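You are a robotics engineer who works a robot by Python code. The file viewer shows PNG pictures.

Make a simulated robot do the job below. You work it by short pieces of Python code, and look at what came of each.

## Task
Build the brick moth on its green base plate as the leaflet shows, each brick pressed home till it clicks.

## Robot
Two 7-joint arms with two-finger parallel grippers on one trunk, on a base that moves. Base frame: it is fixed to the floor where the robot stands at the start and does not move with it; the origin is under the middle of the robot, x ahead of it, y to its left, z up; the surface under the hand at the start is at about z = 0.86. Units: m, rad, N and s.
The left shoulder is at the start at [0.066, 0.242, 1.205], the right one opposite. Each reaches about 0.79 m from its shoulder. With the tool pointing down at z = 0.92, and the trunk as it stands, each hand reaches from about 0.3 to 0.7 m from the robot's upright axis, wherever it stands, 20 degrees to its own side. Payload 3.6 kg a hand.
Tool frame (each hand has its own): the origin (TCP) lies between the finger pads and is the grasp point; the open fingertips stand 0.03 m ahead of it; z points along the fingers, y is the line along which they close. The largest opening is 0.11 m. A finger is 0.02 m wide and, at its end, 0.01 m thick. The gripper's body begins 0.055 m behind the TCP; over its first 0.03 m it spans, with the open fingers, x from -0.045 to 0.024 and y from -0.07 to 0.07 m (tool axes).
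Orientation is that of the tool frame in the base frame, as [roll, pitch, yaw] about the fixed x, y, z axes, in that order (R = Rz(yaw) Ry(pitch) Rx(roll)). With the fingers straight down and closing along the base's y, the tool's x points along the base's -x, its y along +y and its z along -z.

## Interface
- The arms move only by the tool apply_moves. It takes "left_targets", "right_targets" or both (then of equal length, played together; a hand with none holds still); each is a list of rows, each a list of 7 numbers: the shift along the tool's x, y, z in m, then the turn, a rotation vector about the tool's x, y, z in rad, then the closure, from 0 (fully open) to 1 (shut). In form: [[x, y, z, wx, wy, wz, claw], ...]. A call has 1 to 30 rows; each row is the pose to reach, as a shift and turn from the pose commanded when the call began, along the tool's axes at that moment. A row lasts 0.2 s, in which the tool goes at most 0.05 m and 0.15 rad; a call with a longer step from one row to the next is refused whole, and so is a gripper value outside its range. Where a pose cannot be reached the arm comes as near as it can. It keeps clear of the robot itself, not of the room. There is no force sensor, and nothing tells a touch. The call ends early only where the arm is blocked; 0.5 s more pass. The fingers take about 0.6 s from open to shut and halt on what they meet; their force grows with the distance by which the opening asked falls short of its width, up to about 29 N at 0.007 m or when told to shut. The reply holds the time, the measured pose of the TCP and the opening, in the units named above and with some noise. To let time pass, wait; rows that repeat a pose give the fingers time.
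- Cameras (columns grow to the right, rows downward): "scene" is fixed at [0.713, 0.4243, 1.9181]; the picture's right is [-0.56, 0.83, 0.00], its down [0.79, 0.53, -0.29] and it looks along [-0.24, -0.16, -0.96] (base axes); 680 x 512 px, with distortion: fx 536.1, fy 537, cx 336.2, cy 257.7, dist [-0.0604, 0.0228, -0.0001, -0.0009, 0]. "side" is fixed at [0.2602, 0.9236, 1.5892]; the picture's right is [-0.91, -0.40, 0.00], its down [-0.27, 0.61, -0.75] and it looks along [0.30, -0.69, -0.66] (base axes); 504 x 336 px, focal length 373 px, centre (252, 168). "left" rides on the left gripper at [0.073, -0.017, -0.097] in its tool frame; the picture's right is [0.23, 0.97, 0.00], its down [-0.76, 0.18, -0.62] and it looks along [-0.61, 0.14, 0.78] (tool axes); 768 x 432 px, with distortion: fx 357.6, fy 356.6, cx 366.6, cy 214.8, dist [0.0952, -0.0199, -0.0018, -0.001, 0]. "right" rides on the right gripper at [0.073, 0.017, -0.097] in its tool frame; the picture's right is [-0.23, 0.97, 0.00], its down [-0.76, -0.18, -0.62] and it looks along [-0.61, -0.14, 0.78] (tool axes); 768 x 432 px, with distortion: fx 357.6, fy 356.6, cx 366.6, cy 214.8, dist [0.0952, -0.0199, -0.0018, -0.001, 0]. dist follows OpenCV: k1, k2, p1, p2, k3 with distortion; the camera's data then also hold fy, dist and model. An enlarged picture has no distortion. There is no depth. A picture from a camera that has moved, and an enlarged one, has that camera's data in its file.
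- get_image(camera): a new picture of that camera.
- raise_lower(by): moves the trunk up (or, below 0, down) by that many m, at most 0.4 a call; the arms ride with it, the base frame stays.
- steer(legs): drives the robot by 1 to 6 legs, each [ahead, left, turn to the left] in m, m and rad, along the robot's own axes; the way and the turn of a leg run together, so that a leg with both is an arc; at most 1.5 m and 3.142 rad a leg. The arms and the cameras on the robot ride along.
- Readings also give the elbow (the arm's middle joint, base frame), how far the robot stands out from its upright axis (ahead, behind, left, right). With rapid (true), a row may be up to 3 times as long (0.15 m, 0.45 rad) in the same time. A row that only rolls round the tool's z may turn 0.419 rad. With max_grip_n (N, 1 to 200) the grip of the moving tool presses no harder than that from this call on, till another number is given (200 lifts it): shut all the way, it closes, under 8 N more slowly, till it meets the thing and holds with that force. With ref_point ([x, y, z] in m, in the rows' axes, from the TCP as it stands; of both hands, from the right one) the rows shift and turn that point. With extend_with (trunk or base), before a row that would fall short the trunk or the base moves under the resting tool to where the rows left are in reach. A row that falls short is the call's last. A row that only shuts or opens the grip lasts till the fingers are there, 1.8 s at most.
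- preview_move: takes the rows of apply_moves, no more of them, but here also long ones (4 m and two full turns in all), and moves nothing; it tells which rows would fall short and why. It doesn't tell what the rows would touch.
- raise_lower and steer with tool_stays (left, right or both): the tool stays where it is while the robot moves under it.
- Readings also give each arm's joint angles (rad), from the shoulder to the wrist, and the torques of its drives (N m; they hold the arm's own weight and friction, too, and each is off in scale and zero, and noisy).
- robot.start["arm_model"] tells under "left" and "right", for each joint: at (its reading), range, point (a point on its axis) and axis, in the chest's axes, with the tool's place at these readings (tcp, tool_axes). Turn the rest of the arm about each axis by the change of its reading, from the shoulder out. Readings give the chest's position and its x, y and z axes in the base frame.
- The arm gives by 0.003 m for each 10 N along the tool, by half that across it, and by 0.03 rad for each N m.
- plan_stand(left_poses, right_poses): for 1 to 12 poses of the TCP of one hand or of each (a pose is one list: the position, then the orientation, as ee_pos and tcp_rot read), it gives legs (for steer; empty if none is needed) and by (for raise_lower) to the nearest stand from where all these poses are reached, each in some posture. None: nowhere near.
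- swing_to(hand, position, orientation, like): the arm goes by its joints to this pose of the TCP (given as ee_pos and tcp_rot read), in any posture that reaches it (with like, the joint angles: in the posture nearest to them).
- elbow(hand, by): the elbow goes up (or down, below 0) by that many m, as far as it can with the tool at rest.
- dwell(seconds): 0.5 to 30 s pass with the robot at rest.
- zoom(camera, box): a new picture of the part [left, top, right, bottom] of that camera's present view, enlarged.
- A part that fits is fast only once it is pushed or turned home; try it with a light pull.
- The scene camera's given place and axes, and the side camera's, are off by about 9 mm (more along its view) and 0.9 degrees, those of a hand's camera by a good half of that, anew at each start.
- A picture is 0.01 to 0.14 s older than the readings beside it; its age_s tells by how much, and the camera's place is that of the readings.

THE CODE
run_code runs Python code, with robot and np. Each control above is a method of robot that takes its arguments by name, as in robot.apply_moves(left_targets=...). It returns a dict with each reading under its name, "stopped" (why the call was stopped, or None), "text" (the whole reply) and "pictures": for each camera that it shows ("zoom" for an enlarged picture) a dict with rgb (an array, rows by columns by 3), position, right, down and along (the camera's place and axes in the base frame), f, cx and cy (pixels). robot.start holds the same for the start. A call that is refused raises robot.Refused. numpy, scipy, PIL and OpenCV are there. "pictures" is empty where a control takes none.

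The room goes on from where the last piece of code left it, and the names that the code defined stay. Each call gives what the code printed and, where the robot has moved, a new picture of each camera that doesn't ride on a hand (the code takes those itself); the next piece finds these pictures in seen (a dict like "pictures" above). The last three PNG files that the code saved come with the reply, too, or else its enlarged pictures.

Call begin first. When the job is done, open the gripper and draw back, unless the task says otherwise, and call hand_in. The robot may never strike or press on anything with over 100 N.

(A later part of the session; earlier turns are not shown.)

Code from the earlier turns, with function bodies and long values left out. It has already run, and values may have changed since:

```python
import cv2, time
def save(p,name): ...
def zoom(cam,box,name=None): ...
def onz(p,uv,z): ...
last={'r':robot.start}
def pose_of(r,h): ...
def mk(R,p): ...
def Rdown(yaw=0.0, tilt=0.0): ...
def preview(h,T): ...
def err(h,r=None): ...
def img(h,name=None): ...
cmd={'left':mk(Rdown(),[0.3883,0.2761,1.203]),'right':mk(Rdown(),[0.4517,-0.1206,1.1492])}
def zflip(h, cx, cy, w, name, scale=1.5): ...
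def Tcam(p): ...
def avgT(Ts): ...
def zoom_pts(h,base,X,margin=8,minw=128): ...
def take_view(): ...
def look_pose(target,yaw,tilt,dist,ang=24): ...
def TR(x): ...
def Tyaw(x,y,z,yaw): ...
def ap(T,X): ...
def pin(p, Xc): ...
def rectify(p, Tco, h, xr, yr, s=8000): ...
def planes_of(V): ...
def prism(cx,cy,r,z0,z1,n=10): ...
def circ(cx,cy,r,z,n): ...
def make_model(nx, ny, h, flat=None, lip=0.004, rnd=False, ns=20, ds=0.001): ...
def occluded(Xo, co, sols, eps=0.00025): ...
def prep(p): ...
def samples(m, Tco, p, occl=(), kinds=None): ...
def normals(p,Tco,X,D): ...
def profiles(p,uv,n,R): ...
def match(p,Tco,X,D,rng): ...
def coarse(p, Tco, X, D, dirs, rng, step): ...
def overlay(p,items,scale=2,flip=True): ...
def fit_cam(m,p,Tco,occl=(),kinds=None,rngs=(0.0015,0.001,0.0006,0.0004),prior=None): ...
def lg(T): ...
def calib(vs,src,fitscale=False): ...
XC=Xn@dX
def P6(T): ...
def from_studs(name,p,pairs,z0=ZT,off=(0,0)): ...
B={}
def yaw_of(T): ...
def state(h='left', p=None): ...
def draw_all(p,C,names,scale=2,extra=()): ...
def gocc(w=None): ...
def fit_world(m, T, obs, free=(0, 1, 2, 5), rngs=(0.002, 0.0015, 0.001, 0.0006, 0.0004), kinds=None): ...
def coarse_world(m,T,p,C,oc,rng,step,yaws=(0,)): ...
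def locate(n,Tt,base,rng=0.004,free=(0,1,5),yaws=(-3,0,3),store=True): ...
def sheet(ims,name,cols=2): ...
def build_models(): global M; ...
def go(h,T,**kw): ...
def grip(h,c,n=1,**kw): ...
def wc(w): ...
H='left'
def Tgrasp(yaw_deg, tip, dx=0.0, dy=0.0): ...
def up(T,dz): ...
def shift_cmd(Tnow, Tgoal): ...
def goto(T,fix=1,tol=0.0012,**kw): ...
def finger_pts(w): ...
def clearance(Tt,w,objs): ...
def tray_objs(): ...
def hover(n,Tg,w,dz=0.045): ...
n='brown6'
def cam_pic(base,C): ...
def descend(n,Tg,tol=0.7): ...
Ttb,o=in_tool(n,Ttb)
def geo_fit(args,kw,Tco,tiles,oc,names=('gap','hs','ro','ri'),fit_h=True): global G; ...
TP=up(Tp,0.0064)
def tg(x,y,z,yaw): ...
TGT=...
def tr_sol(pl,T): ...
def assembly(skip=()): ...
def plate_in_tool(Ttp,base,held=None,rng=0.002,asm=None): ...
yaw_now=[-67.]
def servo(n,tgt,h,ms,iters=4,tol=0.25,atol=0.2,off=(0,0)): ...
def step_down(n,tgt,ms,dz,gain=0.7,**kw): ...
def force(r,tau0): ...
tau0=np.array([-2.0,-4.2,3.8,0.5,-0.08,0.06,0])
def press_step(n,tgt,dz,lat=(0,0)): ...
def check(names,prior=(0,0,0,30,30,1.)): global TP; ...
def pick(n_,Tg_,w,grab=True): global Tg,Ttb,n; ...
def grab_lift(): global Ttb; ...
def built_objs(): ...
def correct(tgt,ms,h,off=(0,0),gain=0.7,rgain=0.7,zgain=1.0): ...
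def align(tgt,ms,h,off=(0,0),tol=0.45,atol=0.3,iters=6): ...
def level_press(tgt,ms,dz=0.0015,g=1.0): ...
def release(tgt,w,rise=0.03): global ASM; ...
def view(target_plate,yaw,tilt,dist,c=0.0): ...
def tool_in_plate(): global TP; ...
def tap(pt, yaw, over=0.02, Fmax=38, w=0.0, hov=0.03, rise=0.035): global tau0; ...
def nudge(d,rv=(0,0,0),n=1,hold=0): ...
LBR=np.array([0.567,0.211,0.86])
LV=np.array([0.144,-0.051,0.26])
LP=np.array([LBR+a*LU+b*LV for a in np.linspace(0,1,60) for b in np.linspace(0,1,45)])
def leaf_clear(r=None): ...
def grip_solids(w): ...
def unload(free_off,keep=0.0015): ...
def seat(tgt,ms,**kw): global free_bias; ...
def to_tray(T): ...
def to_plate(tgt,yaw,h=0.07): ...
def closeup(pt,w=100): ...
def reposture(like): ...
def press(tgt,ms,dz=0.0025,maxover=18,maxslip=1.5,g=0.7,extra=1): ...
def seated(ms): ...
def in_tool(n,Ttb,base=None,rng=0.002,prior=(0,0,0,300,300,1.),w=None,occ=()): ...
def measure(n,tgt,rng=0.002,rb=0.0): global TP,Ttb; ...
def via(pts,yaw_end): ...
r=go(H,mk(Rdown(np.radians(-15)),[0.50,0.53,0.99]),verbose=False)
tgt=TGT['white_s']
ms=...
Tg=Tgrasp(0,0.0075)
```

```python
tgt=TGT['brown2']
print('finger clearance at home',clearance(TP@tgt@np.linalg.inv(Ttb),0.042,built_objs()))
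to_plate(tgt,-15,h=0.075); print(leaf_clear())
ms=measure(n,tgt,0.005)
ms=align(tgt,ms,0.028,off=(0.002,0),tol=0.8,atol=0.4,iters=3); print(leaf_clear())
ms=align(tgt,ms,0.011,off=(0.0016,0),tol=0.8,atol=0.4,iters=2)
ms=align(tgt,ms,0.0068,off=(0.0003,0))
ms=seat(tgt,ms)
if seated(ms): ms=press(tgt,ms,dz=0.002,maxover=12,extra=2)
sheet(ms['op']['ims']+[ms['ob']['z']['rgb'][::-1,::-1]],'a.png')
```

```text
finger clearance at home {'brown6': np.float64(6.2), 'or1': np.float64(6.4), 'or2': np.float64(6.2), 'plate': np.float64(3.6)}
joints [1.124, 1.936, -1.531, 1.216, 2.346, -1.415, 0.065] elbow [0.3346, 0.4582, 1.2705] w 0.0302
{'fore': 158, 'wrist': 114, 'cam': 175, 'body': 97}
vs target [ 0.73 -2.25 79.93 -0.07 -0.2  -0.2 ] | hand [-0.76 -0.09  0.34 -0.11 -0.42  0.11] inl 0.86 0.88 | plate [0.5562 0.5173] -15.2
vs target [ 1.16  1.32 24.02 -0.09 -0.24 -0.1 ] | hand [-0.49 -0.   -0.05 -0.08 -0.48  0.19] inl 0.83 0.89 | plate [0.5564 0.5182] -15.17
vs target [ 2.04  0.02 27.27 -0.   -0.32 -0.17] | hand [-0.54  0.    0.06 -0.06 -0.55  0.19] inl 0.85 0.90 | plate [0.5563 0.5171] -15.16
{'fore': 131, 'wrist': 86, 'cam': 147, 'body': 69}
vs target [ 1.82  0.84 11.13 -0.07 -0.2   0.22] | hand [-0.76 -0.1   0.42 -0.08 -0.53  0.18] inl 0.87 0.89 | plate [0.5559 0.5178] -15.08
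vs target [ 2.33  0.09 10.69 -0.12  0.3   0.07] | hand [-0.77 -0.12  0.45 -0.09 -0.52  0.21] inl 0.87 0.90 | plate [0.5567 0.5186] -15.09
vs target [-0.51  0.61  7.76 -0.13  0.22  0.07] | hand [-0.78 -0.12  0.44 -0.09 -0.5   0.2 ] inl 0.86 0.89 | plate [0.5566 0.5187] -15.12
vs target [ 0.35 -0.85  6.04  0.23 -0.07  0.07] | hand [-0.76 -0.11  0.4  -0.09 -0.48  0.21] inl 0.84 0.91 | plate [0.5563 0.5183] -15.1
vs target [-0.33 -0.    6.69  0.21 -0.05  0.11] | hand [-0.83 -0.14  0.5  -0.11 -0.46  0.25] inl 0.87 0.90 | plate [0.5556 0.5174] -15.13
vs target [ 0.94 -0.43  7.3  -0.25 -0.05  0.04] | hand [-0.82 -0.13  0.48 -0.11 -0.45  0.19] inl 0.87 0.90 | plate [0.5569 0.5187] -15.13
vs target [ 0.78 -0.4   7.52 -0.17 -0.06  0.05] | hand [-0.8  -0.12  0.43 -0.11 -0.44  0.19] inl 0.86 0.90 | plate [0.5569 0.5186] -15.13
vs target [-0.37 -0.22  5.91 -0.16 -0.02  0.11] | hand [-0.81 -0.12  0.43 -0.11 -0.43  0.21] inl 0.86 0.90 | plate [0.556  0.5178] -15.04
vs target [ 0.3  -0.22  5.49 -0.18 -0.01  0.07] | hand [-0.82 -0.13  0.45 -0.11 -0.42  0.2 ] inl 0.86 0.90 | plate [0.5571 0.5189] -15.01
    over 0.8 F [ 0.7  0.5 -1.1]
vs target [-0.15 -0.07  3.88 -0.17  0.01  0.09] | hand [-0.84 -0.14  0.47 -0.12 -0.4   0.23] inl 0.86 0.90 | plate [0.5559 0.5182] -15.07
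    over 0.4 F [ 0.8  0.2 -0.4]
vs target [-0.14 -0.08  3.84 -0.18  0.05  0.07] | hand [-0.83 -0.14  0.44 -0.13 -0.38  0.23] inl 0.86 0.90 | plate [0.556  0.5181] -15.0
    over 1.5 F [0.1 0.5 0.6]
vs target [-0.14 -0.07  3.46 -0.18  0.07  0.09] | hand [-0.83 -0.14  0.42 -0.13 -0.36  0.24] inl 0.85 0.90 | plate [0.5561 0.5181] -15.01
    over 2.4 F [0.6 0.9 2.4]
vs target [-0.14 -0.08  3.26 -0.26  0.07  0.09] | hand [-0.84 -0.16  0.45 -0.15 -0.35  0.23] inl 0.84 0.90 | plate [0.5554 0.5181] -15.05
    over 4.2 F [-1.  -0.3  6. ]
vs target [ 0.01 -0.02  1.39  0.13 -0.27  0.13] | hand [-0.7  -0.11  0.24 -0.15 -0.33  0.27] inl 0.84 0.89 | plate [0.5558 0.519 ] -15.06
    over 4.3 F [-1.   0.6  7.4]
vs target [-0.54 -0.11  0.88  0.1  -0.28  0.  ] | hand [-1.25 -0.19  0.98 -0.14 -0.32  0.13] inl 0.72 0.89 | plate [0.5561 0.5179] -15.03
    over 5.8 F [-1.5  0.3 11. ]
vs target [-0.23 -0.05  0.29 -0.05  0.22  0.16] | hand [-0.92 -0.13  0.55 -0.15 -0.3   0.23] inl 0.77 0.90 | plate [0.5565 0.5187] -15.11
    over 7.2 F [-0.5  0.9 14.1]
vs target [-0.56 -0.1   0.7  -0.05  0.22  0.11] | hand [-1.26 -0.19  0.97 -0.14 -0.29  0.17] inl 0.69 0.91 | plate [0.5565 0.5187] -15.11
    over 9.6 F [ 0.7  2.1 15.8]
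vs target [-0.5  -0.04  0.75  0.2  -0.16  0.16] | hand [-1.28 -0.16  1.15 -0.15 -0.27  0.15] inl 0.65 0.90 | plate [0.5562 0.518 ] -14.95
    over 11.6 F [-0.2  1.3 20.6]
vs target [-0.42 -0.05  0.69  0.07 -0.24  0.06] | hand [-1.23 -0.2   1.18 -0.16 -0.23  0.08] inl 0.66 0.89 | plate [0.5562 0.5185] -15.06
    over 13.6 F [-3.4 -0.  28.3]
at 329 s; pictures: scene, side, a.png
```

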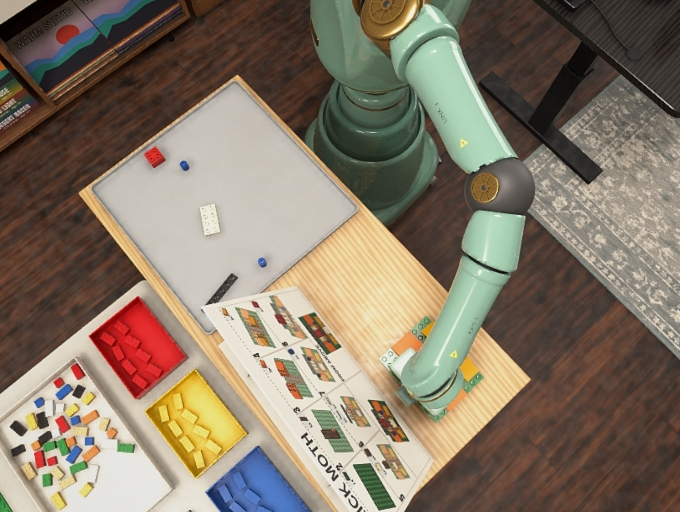

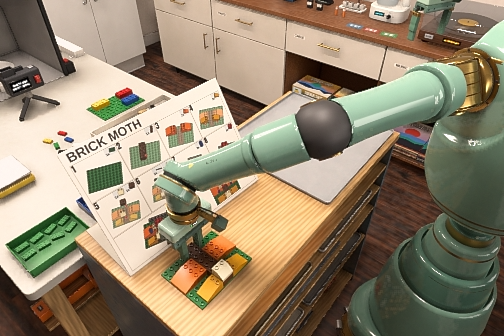

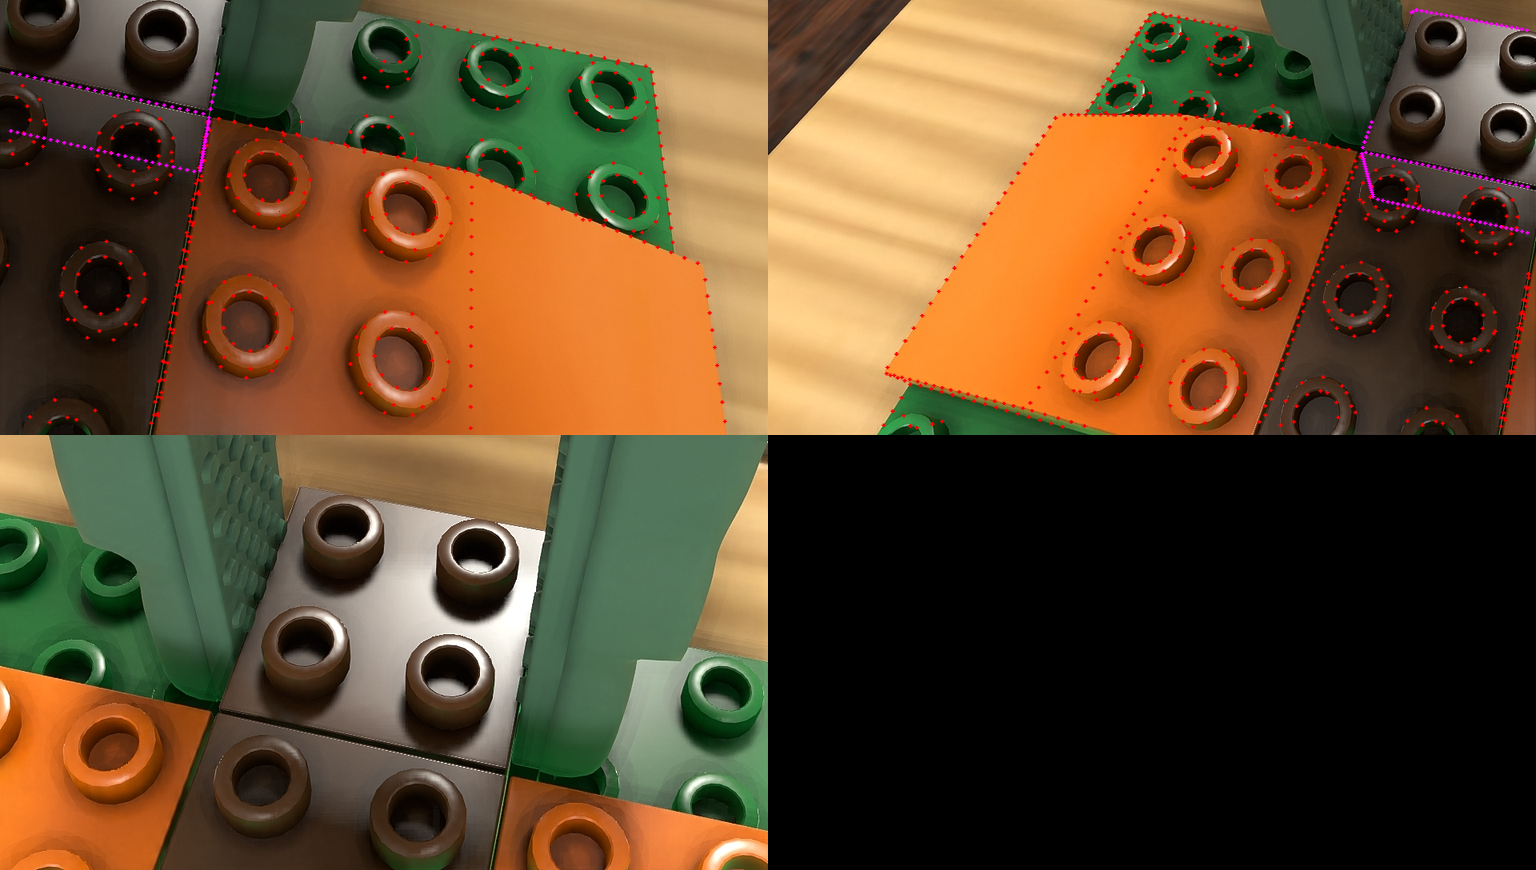

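```python
release(tgt,0.044,0.06)
view([0.045,0.0,0.012],-90,12,0.20)
print(leaf_clear())
ims=check([n]); save(cv2.resize(ims[0],None,fx=2,fy=2,interpolation=cv2.INTER_CUBIC),'a.png'); print(last['r']['left_joint angles'],last['r']['left_elbow'])
```

```text
unloaded F [-1.   0.   8.9]
width 0.0445 None
{'fore': 152, 'wrist': 107, 'cam': 141, 'body': 68}
plate [0.5576 0.5184 0.8663] [ -0.03   0.02 -15.38] inl 0.82
  brown2 height only 0.07 inl 0.92 | free [ 0.21 -0.65 -0.6  -0.51 -0.17  0.17] inl 0.96
[1.599, 1.768, -1.974, 0.735, 2.628, -1.674, -1.749] [0.3639, 0.4409, 1.2218]
at 335 s; pictures: scene, side, a.png
```

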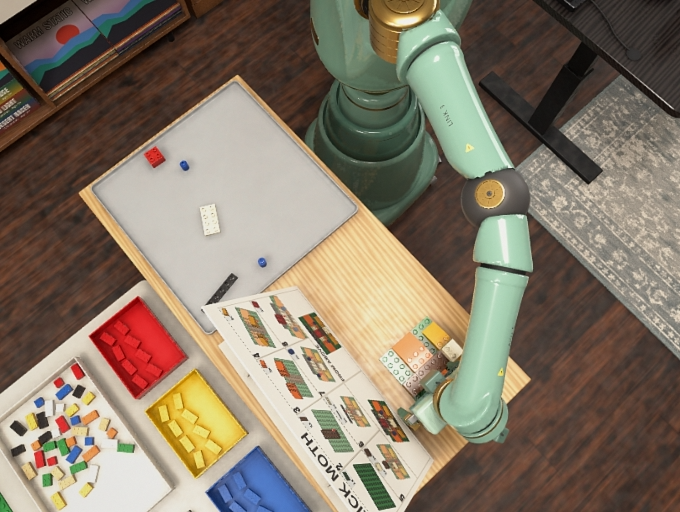

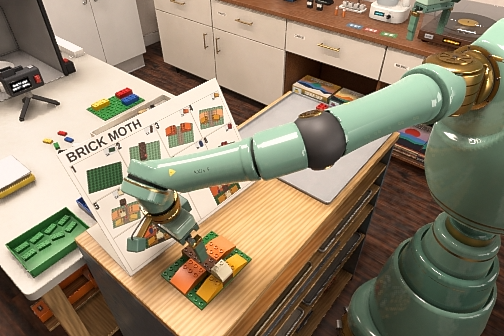

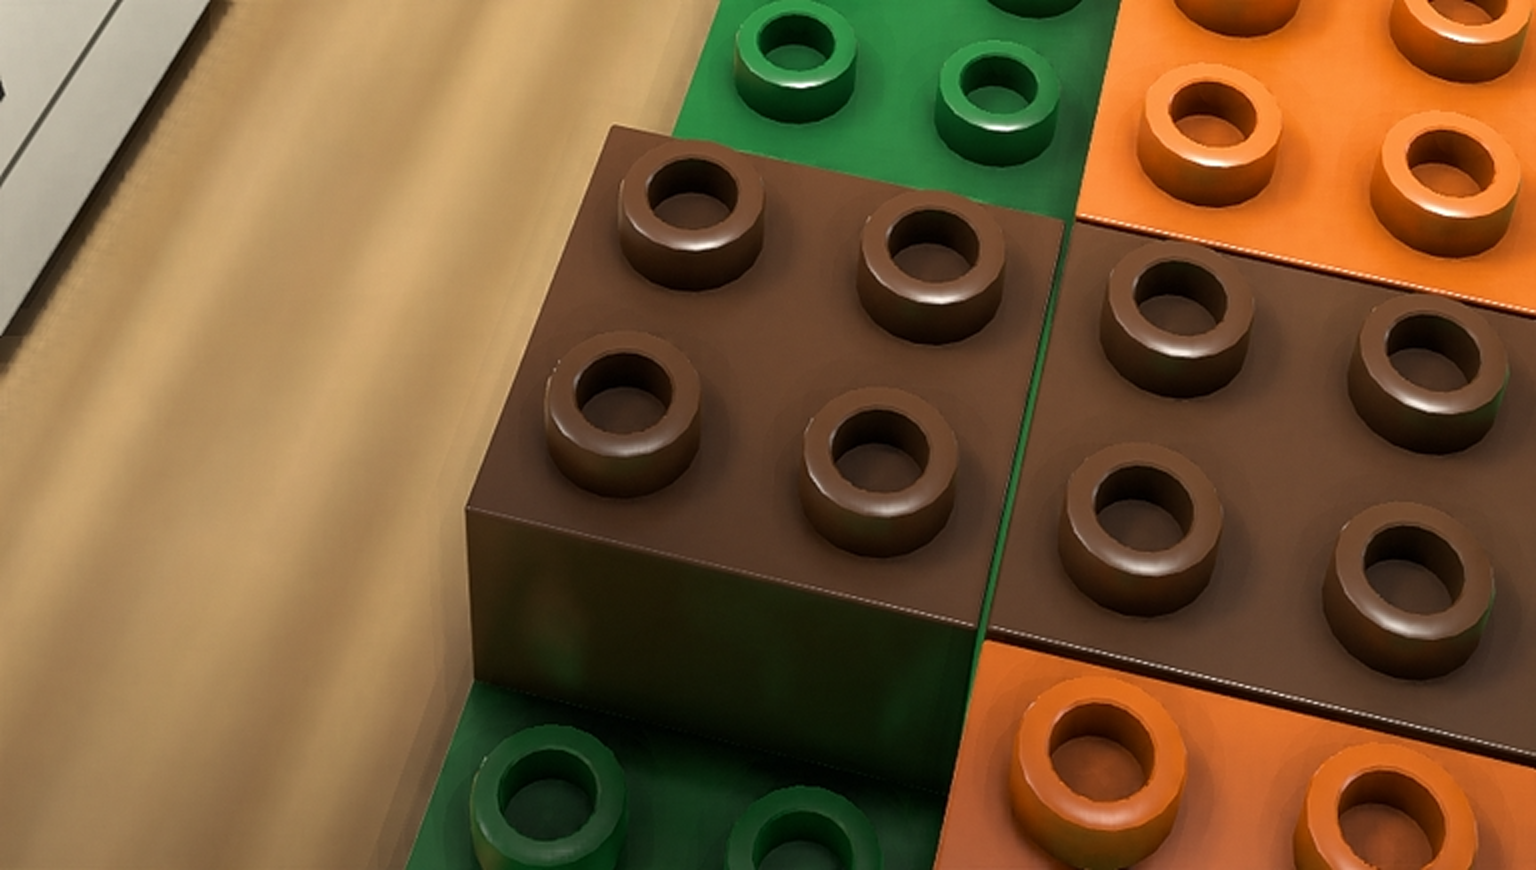

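```python
go(H,mk(Rdown(np.radians(-70)),[0.54,0.53,1.0]),verbose=False); yaw_now[0]=-70
Tg=Tgrasp(-90,0.0026); G0=B['black']@Tg; yb=np.degrees(np.arctan2(-G0[1,0],-G0[0,0])); print(G0[:3,3],yb)
via([[0.47,0.44,1.02],[0.46,0.22,1.02],[0.52,0.03,1.02],[0.62,0.01,0.96]],yb); print(leaf_clear())
r=robot.elbow(hand='left',by=0.08); last['r']=r; print(r['left_joint angles'],r['left_elbow'],leaf_clear())
Tt,p=goto(mk(G0[:3,:3],[G0[0,3],0.045,0.925]),c=wc(0.036)); print(leaf_clear(),last['r']['left_elbow'])
im=locate('black',Tt,p,0.004); save(im,'a.png')
save(draw_all(p,Tt@XC,[],scale=1,extra=[(np.linalg.inv(Tt@XC),np.array([LBR+b*LV for b in np.linspace(0,0.5,15)]),(255,0,0))]),'b.png')
zoom('scene',[130,200,330,360],'c.png');
```

```text
[0.6654 0.092  0.8961] -3.129907307278758
joints [0.991, 0.944, -0.799, 1.529, 1.915, -2.138, 1.805] elbow [0.4756, 0.2545, 1.1155] w 0.1096
{'fore': 98, 'wrist': 122, 'cam': 154, 'body': 88}
[1.442, 1.054, -1.494, 1.522, 1.986, -1.724, 1.663] [0.4889, 0.263, 1.1896] {'fore': 102, 'wrist': 122, 'cam': 154, 'body': 88}
at [0.6658 0.0455 0.9249] err [ 0.47  0.51 -0.1  -0.3  -0.16  0.07]
{'fore': 54, 'wrist': 73, 'cam': 101, 'body': 59} [0.486, 0.2644, 1.1773]
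black [0.6641 0.0931 0.8635] 86.73 inl 0.89 412 moved [ 1.   1.3  0.   0.   0.  -0.1]
at 347 s; pictures: scene, side, a.png, b.png, c.png
```

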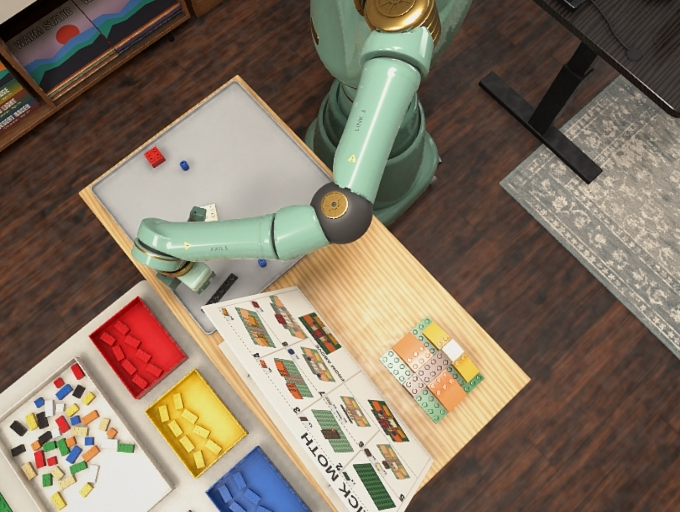

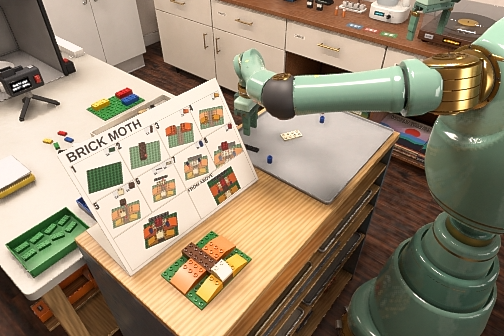

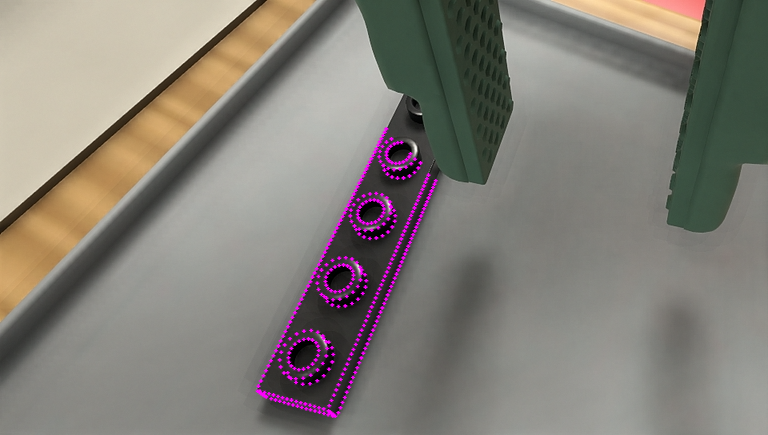

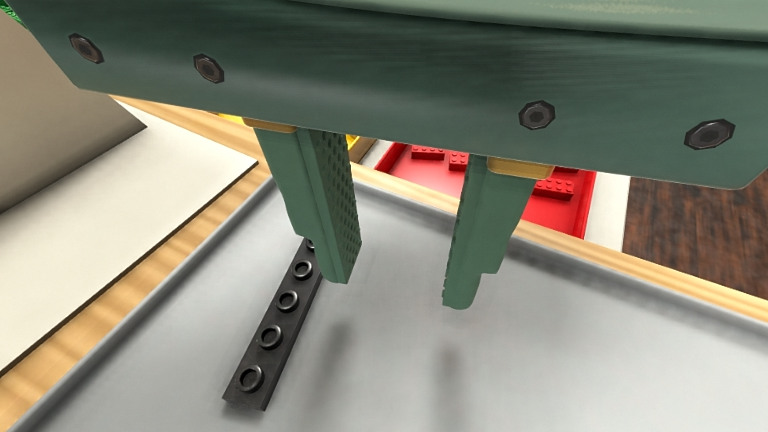

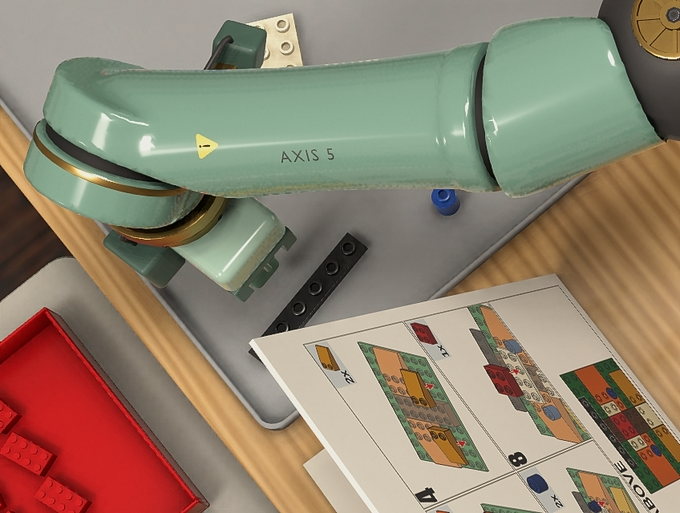

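```python
cp=cam_pic(p,Tt@XC); e=onz(cp,[(767-0,431-372),(767-130,431-268),(767-257,431-162)],0.863); print(e)
d=LV[:2]/np.linalg.norm(LV[:2]); nrm=np.array([-d[1],d[0]]); print('foot edge off my line (mm, + = away from tray)',((e[:,:2]-LBR[:2])@nrm*1000).round(1))
G0=B['black']@Tg
for dz in(0,0.018):
    T=up(G0,dz); body=ap(T,[(x,y,z) for x in np.linspace(-0.028,0.028,5) for y in (-0.075,0.075) for z in np.linspace(-0.055,-0.125,8)])
    print(dz,'body',round(1000*min(np.linalg.norm(LP-b,axis=1).min() for b in body)))
r=robot.elbow(hand='left',by=0.05); last['r']=r; print(r['left_joint angles'],r['left_elbow'],leaf_clear())
Tt,p=goto(mk(G0[:3,:3],[G0[0,3],0.072,0.914]),step=0.012); print(leaf_clear())
zoom('scene',[130,200,330,360],'a.png'); zoom('side',[190,40,310,170],'b.png');
```

```text
[[0.6146 0.194  0.863 ]
 [0.6643 0.1767 0.863 ]
 [0.7462 0.1501 0.863 ]]
foot edge off my line (mm, + = away from tray) [-0.2  0.1  2.5]
0 body 11
0.018 body 8
[1.705, 1.028, -2.005, 1.326, 2.082, -1.382, 1.328] [0.494, 0.2516, 1.227] {'fore': 56, 'wrist': 71, 'cam': 101, 'body': 59}
at [0.6645 0.0725 0.9132] err [ 0.44  0.47 -0.79  0.1   0.19  0.1 ]
{'fore': 37, 'wrist': 48, 'cam': 78, 'body': 36}
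at 349 s; pictures: scene, side, a.png, b.png
```

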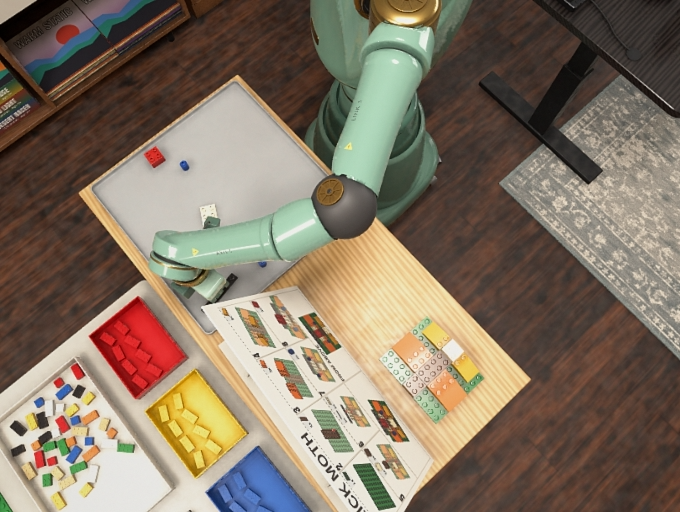

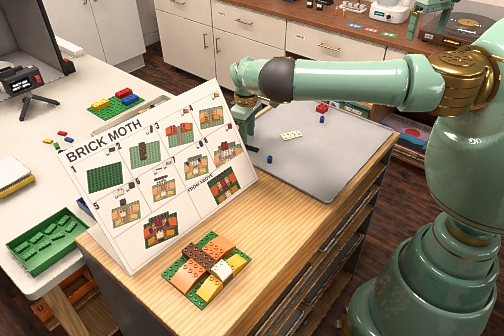

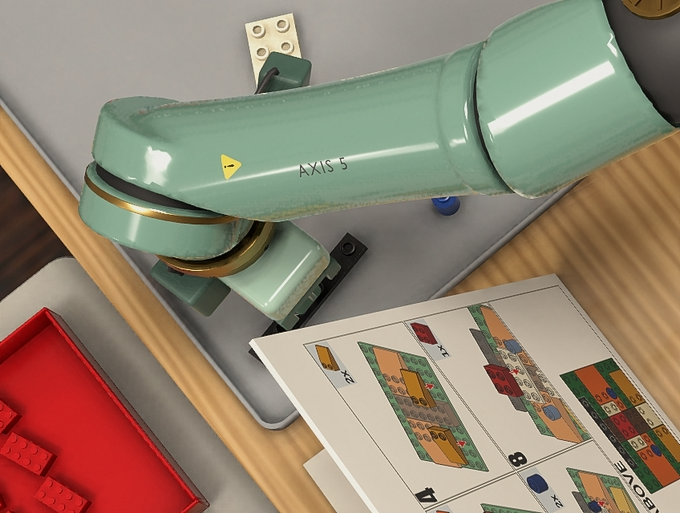

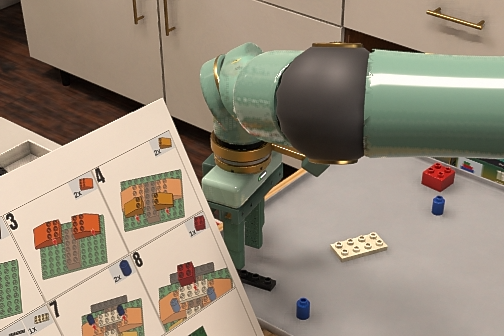

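```python
n='black'
Tt,p=goto(up(B[n]@Tg,0.016),step=0.006,fix=0); print(leaf_clear())
locate(n,Tt,p,0.002)
Tt,p=descend(n,Tg,tol=0.6); print(leaf_clear())
Ttb,o=in_tool(n,np.linalg.inv(Tt)@B[n],p); print('before',lg(Tg@Ttb).round(2),round(o['inl'],2))
save(o['im'],'a.png'); zoom('scene',[130,200,330,360],'b.png');
```

```text
at [0.6621 0.0929 0.913 ] err [-1.96 -0.28  0.91 -0.07 -0.05 -0.13]
{'fore': 23, 'wrist': 28, 'cam': 58, 'body': 16}
black [0.6636 0.0926 0.8635] 86.88 inl 0.57 664 moved [-0.6  0.4  0.   0.   0.   0.2]
at [0.6642 0.0934 0.8995] err [ 0.59  0.77 -0.58 -0.1   0.01 -0.29]
black [0.664  0.0919 0.8635] 86.86 inl 0.65 665 moved [-0.7 -0.4  0.   0.   0.  -0. ]
 tool vs wanted [-0.14  1.49 -3.42  0.1   0.01  0.28]
at [0.6642 0.0923 0.8956] err [ 0.23  0.48 -0.46 -0.08  0.03  0.22]
black [0.6634 0.0935 0.8635] 86.83 inl 0.74 662 moved [ 1.6  0.7  0.   0.   0.  -0. ]
 tool vs wanted [-0.86 -1.1   0.46  0.08  0.03 -0.25]
at [0.6629 0.0928 0.8962] err [-0.56 -0.66  0.11 -0.1  -0.05  0.23]
black [0.6636 0.0927 0.8635] 86.79 inl 0.71 662 moved [-0.8 -0.2  0.   0.   0.  -0. ]
 tool vs wanted [ 0.73  0.07 -0.11  0.1  -0.05 -0.27]
{'fore': 21, 'wrist': 29, 'cam': 58, 'body': 17}
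before [ 0.06 -0.91 -0.55  0.04 -0.11 -0.24] 0.65
at 353 s; pictures: scene, side, a.png, b.png
```

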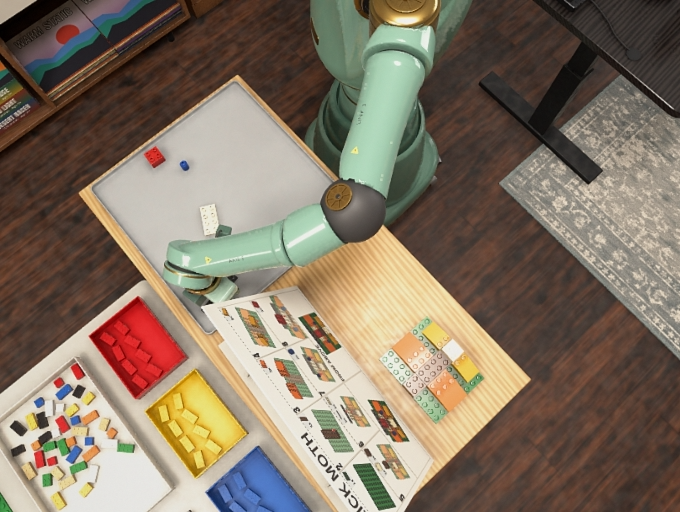

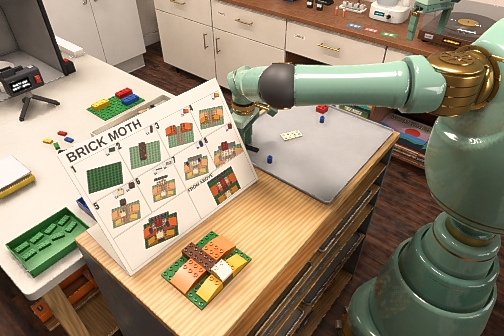

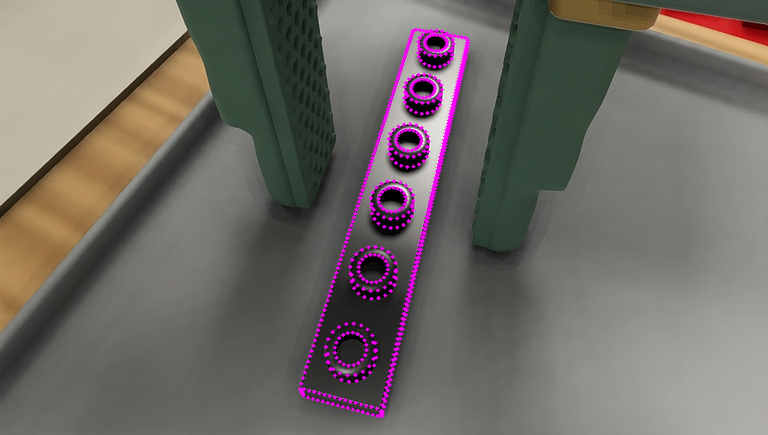

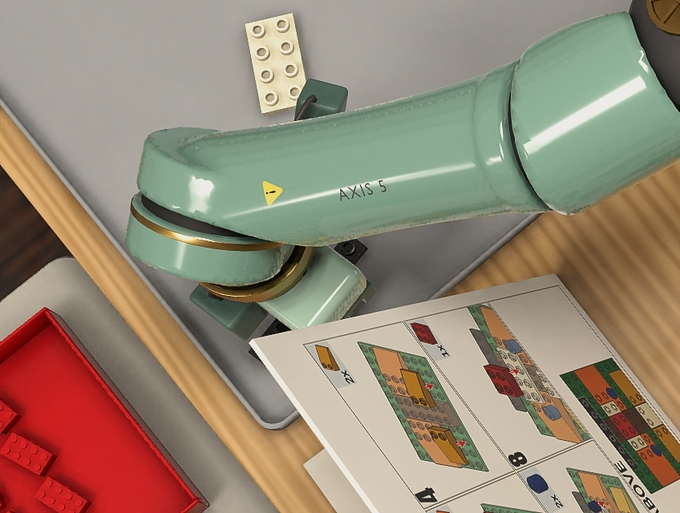

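```python
go(H,up(cmd[H],-0.0006),verbose=False)
Ttb,o=in_tool(n,Ttb); print('before',lg(Tg@Ttb).round(2),round(o['inl'],2))
grip(H,1.0,2)
Ttb,o=in_tool(n,Ttb,prior=(0,0,0,60,60,1.)); print('gripped',lg(Tg@Ttb).round(2),round(o['inl'],2))
r=go(H,up(cmd[H],0.008),step=0.004,verbose=False)
for i in range(2): Ttb,o=in_tool(n,Ttb,prior=(0,0,0,60,60,1.)); print('lifted',lg(Tg@Ttb).round(2),round(o['inl'],2),r['left_gripper_width'])
sheet([o['im'],o['z']['rgb'][::-1,::-1]],'a.png')
```

```text
before [ 0.16 -1.31 -0.42  0.03 -0.13 -0.24] 0.64
width 0.0147 None
gripped [-0.07 -0.96  0.32  0.23 -0.07 -0.2 ] 0.76
lifted [-0.07 -0.87  0.48  0.32  0.03 -0.11] 0.73 0.0147
lifted [-0.08 -0.86  0.49  0.36  0.1  -0.11] 0.74 0.0147
at 355 s; pictures: scene, side, a.png
```

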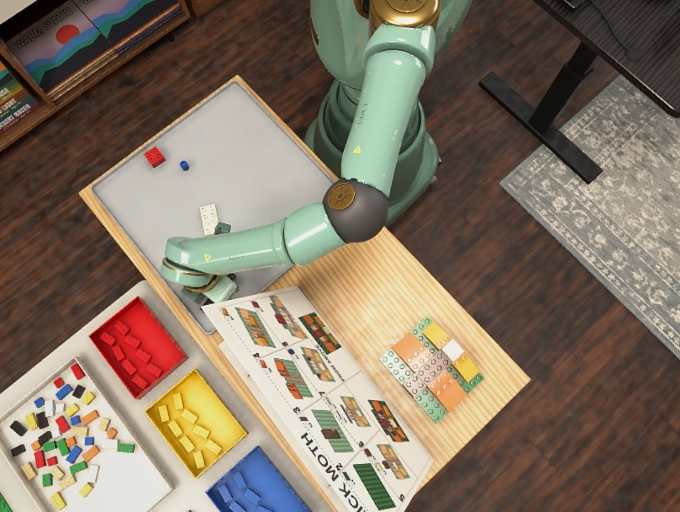

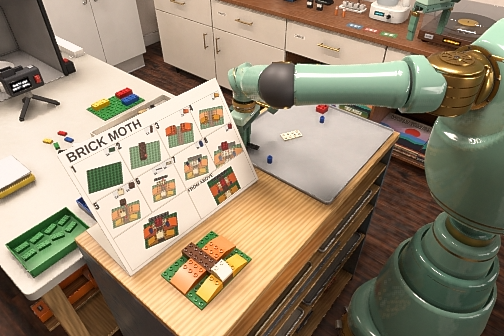

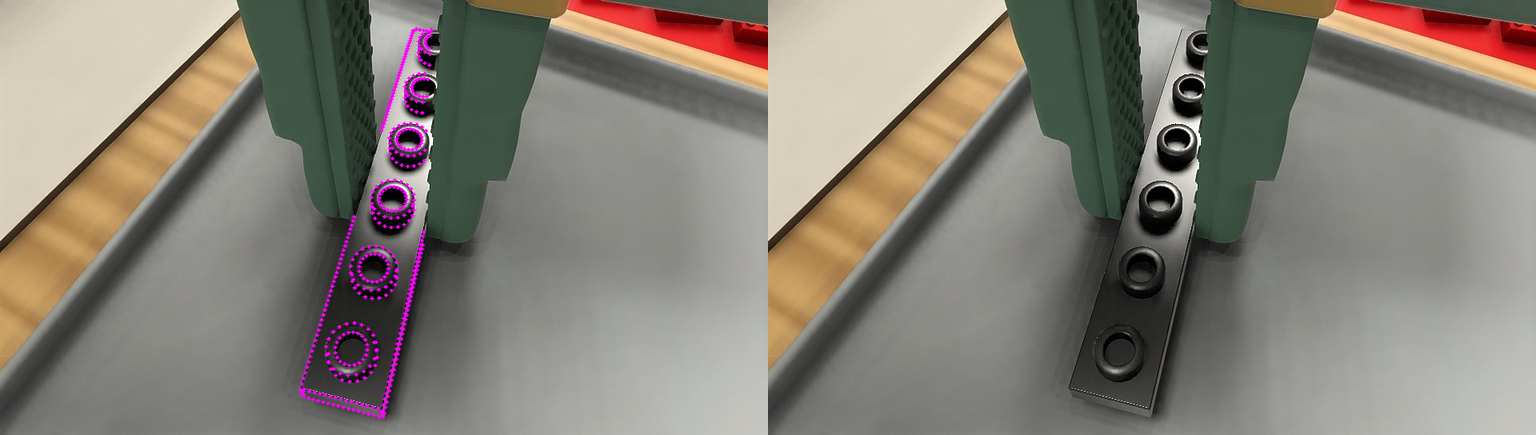

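```python
C=cmd[H].copy(); C[:3,3]+=[-0.004,-0.03,0.006]; go(H,C,step=0.01,verbose=False)
C=cmd[H].copy(); C[:3,3]+=[-0.02,-0.04,0.03]; go(H,C,step=0.02,verbose=False)
go(H,mk(cmd[H][:3,:3],[0.60,0.0,1.0]),verbose=False); print(leaf_clear())
r=robot.elbow(hand='left',by=-0.05); last['r']=r; print(r['left_joint angles'],r['left_elbow'])
Ttb,o=in_tool(n,Ttb,prior=(0,0,0,60,60,1.)); print('held',lg(Tg@Ttb).round(2),round(o['inl'],2))
tgt=TGT['black']
print('finger clearance at rest height',clearance(TP@up(tgt,0.0034)@np.linalg.inv(Ttb),0.024,built_objs()))
yaw_now[0]=-3; to_plate(tgt,-105,h=0.055); print(leaf_clear())
ms=measure(n,tgt,0.005)
ms=align(tgt,ms,0.016,tol=0.8,atol=0.4,iters=3); print(leaf_clear())
sheet(ms['op']['ims']+[ms['ob']['im']],'a.png')
```

```text
{'fore': 139, 'wrist': 142, 'cam': 182, 'body': 103}
[1.639, 1.08, -1.63, 1.656, 2.091, -1.78, 1.796] [0.4905, 0.2669, 1.2199]
held [-0.07 -0.86  0.41  0.38 -0.03 -0.21] 0.7
finger clearance at rest height {'brown6': np.float64(4.9), 'or1': np.float64(5.5), 'or2': np.float64(6.8), 'brown2': np.float64(1.4)}
joints [2.171, 1.962, -1.963, 1.159, 1.983, -1.888, -1.281] elbow [0.3261, 0.461, 1.1781] w 0.0147
{'fore': 145, 'wrist': 99, 'cam': 136, 'body': 60}
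vs target [ 3.51 -1.5  56.01  0.34 -0.01  0.13] | hand [-0.11 -0.86  0.56  0.31  0.04 -0.11] inl 0.88 0.84 | plate [0.5569 0.519 ] -15.43
vs target [-1.76  1.38 15.15  0.39 -0.03  0.24] | hand [-0.11 -0.86  0.58  0.3   0.13 -0.09] inl 0.89 0.85 | plate [0.5568 0.5193] -15.48
vs target [-1.05 -0.15 16.26 -0.3  -0.03  0.24] | hand [-0.11 -0.88  0.55  0.28  0.21 -0.09] inl 0.90 0.85 | plate [0.5571 0.5199] -15.55
vs target [-0.3  -0.34 15.89 -0.01  0.51 -0.27] | hand [-0.1  -0.88  0.55  0.26  0.26 -0.08] inl 0.88 0.87 | plate [0.5575 0.519 ] -15.57
{'fore': 126, 'wrist': 81, 'cam': 117, 'body': 42}
at 368 s; pictures: scene, side, a.png
```

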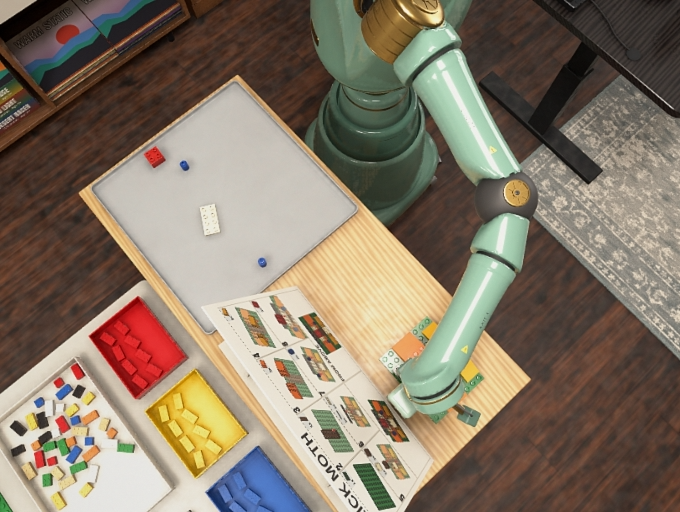

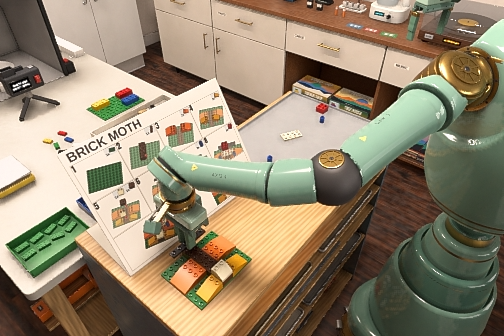

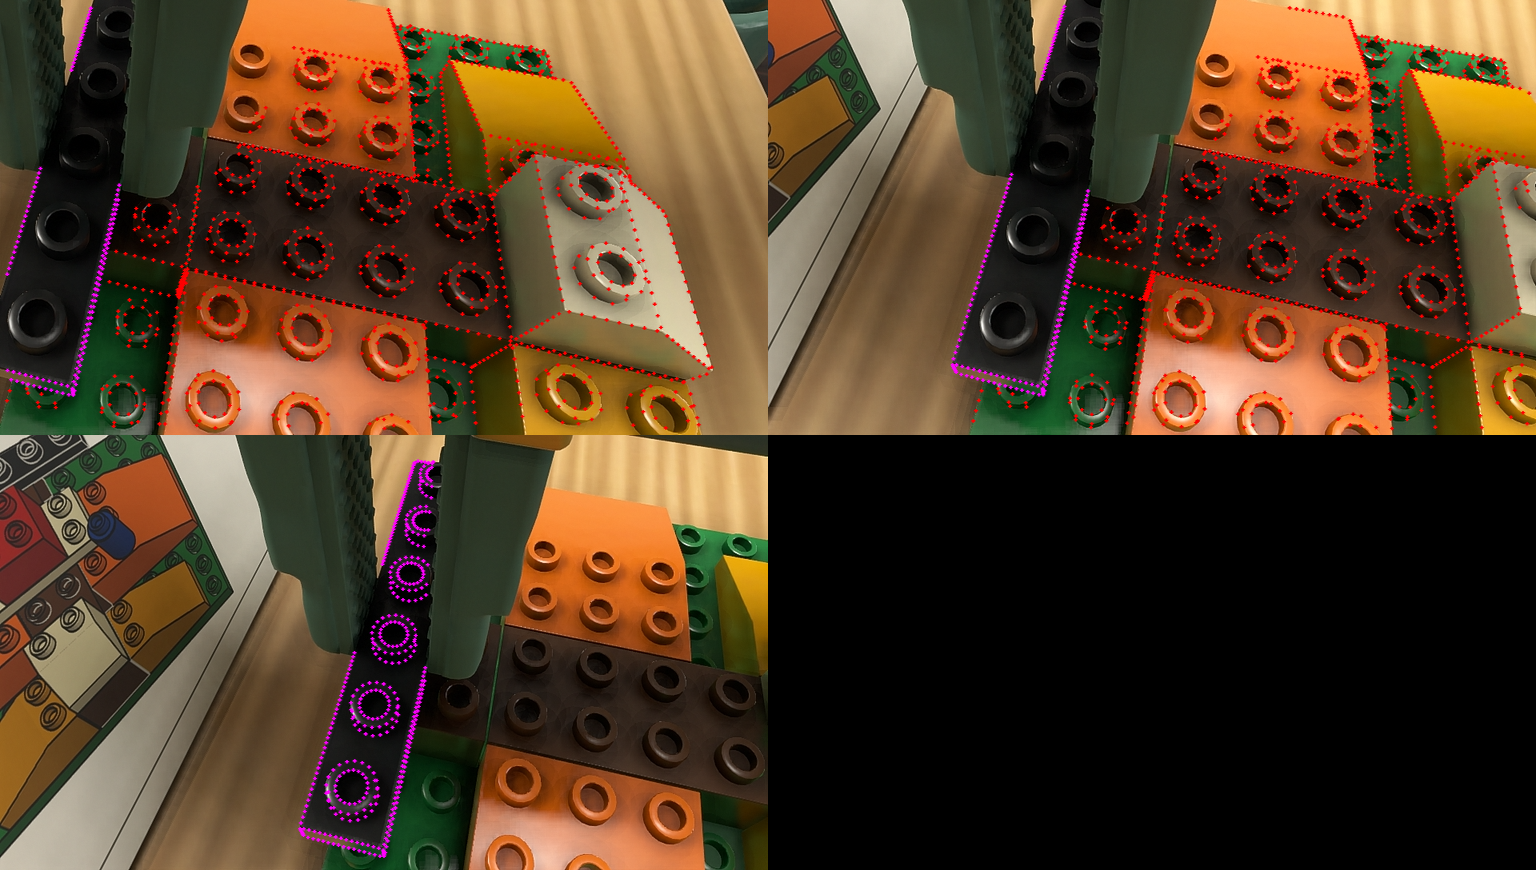

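```python
ms=align(tgt,ms,0.0068,atol=0.35)
ms=seat(tgt,ms,dz=0.001)
if seated(ms):
    for i in range(2): ms=level_press(tgt,ms,0.0015,0.0)
print(leaf_clear())
save(ms['ob']['z']['rgb'][::-1,::-1],'a.png')
```

```text
vs target [ 1.2  -0.34  7.   -0.14 -0.36 -0.01] | hand [-0.12 -0.88  0.55  0.26  0.29 -0.07] inl 0.88 0.87 | plate [0.5569 0.5201] -15.46
vs target [-0.57  0.2   6.26  0.19  0.1  -0.02] | hand [-0.11 -0.88  0.56  0.26  0.3  -0.08] inl 0.88 0.87 | plate [0.5576 0.5194] -15.45
vs target [ 0.25  0.31  7.36  0.19  0.08 -0.02] | hand [-0.11 -0.88  0.55  0.25  0.31 -0.08] inl 0.87 0.86 | plate [0.5567 0.5199] -15.49
vs target [ 0.52  0.36  6.78  0.19  0.11 -0.03] | hand [-0.12 -0.88  0.55  0.26  0.31 -0.08] inl 0.87 0.87 | plate [0.5566 0.5198] -15.49
    over 0.4 F [-1.5  0.5  2.7]
vs target [-0.39  0.43  5.87  0.21  0.11 -0.01] | hand [-0.11 -0.86  0.58  0.28  0.3  -0.07] inl 0.89 0.87 | plate [0.5571 0.5193] -15.52
    over 0.5 F [-1.9  0.5  2.3]
vs target [-0.43 -0.28  4.71  0.21  0.12 -0.01] | hand [-0.11 -0.86  0.57  0.28  0.3  -0.07] inl 0.89 0.87 | plate [0.5567 0.5199] -15.52
    over 0.4 F [-2.3  0.1  2.2]
vs target [0.02 0.16 3.7  0.21 0.12 0.15] | hand [-0.11 -0.86  0.57  0.27  0.3  -0.07] inl 0.88 0.87 | plate [0.5569 0.5195] -15.68
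    over 0.3 F [-2.8  0.1  3. ]
vs target [0.05 0.15 3.16 0.21 0.11 0.14] | hand [-0.12 -0.87  0.56  0.27  0.3  -0.07] inl 0.89 0.87 | plate [0.557  0.5195] -15.67
    over 0.8 F [-2.8  0.8  4. ]
vs target [0.05 0.15 3.16 0.21 0.09 0.15] | hand [-0.12 -0.87  0.57  0.26  0.29 -0.07] inl 0.89 0.87 | plate [0.5571 0.5194] -15.68
    over 1.8 F [1.1 1.2 0.8]
vs target [0.04 0.13 2.59 0.25 0.09 0.16] | hand [-0.12 -0.87  0.56  0.26  0.3  -0.07] inl 0.89 0.87 | plate [0.5566 0.5193] -15.7
    over 2.7 F [-0.4  1.7  2.7]
vs target [0.05 0.11 2.43 0.29 0.17 0.15] | hand [-0.12 -0.88  0.54  0.25  0.31 -0.07] inl 0.90 0.87 | plate [0.5566 0.5193] -15.69
    over 4.1 F [-2.6  1.6 11.1]
{'fore': 120, 'wrist': 75, 'cam': 112, 'body': 36}
at 374 s; pictures: scene, side, a.png
```

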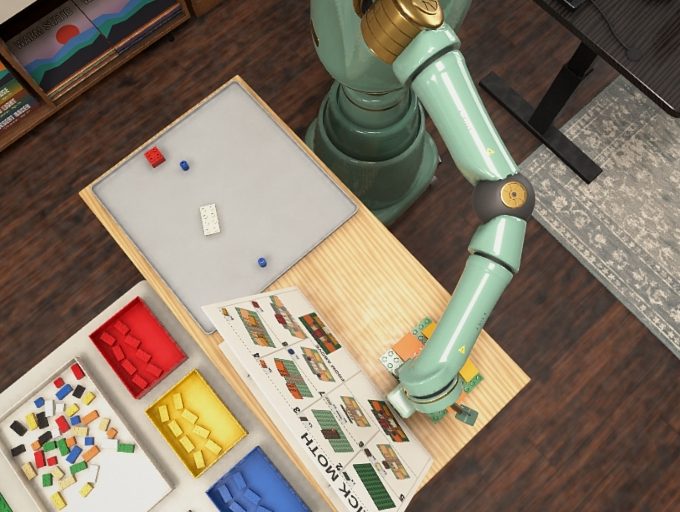

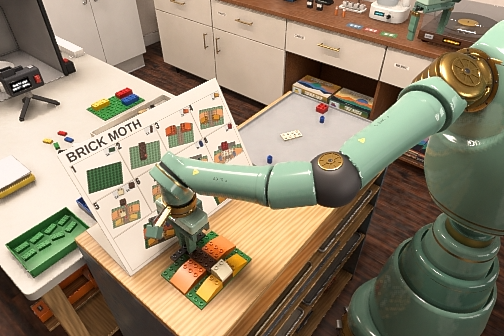

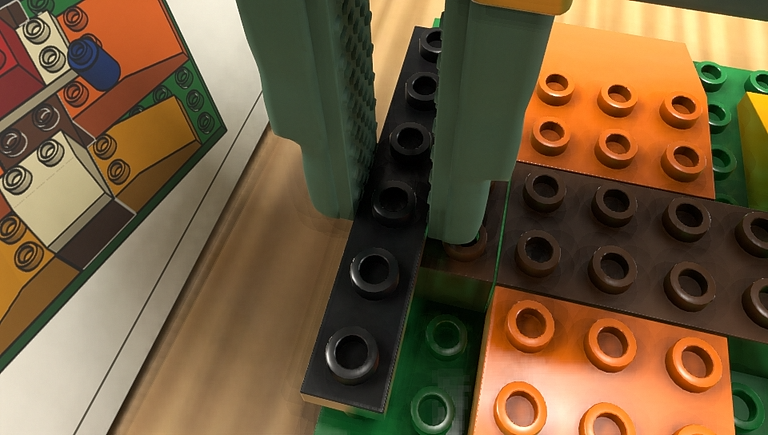

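```python
r=nudge((0,0,0.003)); print(force(r,tau0))
grip(H,wc(0.024),2)
go(H,up(cmd[H],0.02),step=0.007,verbose=False)
def loose_pose(k,tgt,z0s=(0,0.0012,0.0024,0.0034)):
    global TP
    Tt,base=state(); asm=assembly(skip=[k])
    Ttp,op=plate_in_tool(np.linalg.inv(Tt)@TP,base,(k,np.linalg.inv(Tt)@TP@up(tgt,0.002)),0.002,asm=asm); TP=Tt@Ttp
    m=M[k]; z=zoom_pts(H,cam_pic(base,XC),ap(Ttp@tgt,m['box']),margin=10); oc=gocc()+[(np.linalg.inv(XC)@Ttp,asm['sol'])]
    res=[fit_world(m,Ttp@up(tgt,z0),[(z,XC,oc)],free=(2,),rngs=(0.0008,0.0006,0.0004)) for z0 in z0s]
    T,o=max(res,key=lambda a:a[1]['inl']); T6,o6=fit_world(m,T,[(z,XC,oc)],free=(0,1,2) if m['rnd'] else range(6),rngs=(0.0008,0.0006,0.0004,0.0003))
    print(k,'height only %.2f inl %.2f'%(lg(np.linalg.inv(Ttp@tgt)@T)[2],o['inl']),'| free',lg(np.linalg.inv(Ttp@tgt)@T6).round(2),'inl %.2f'%o6['inl'])
    return z['rgb'][::-1,::-1]
save(loose_pose('black',tgt),'a.png')
```

```text
[-0.9741  0.5564  1.225 ]
width 0.0238 None
black height only 2.27 inl 0.86 | free [-0.01  0.17  2.55  0.08  0.28  0.2 ] inl 0.85
at 376 s; pictures: scene, side, a.png
```

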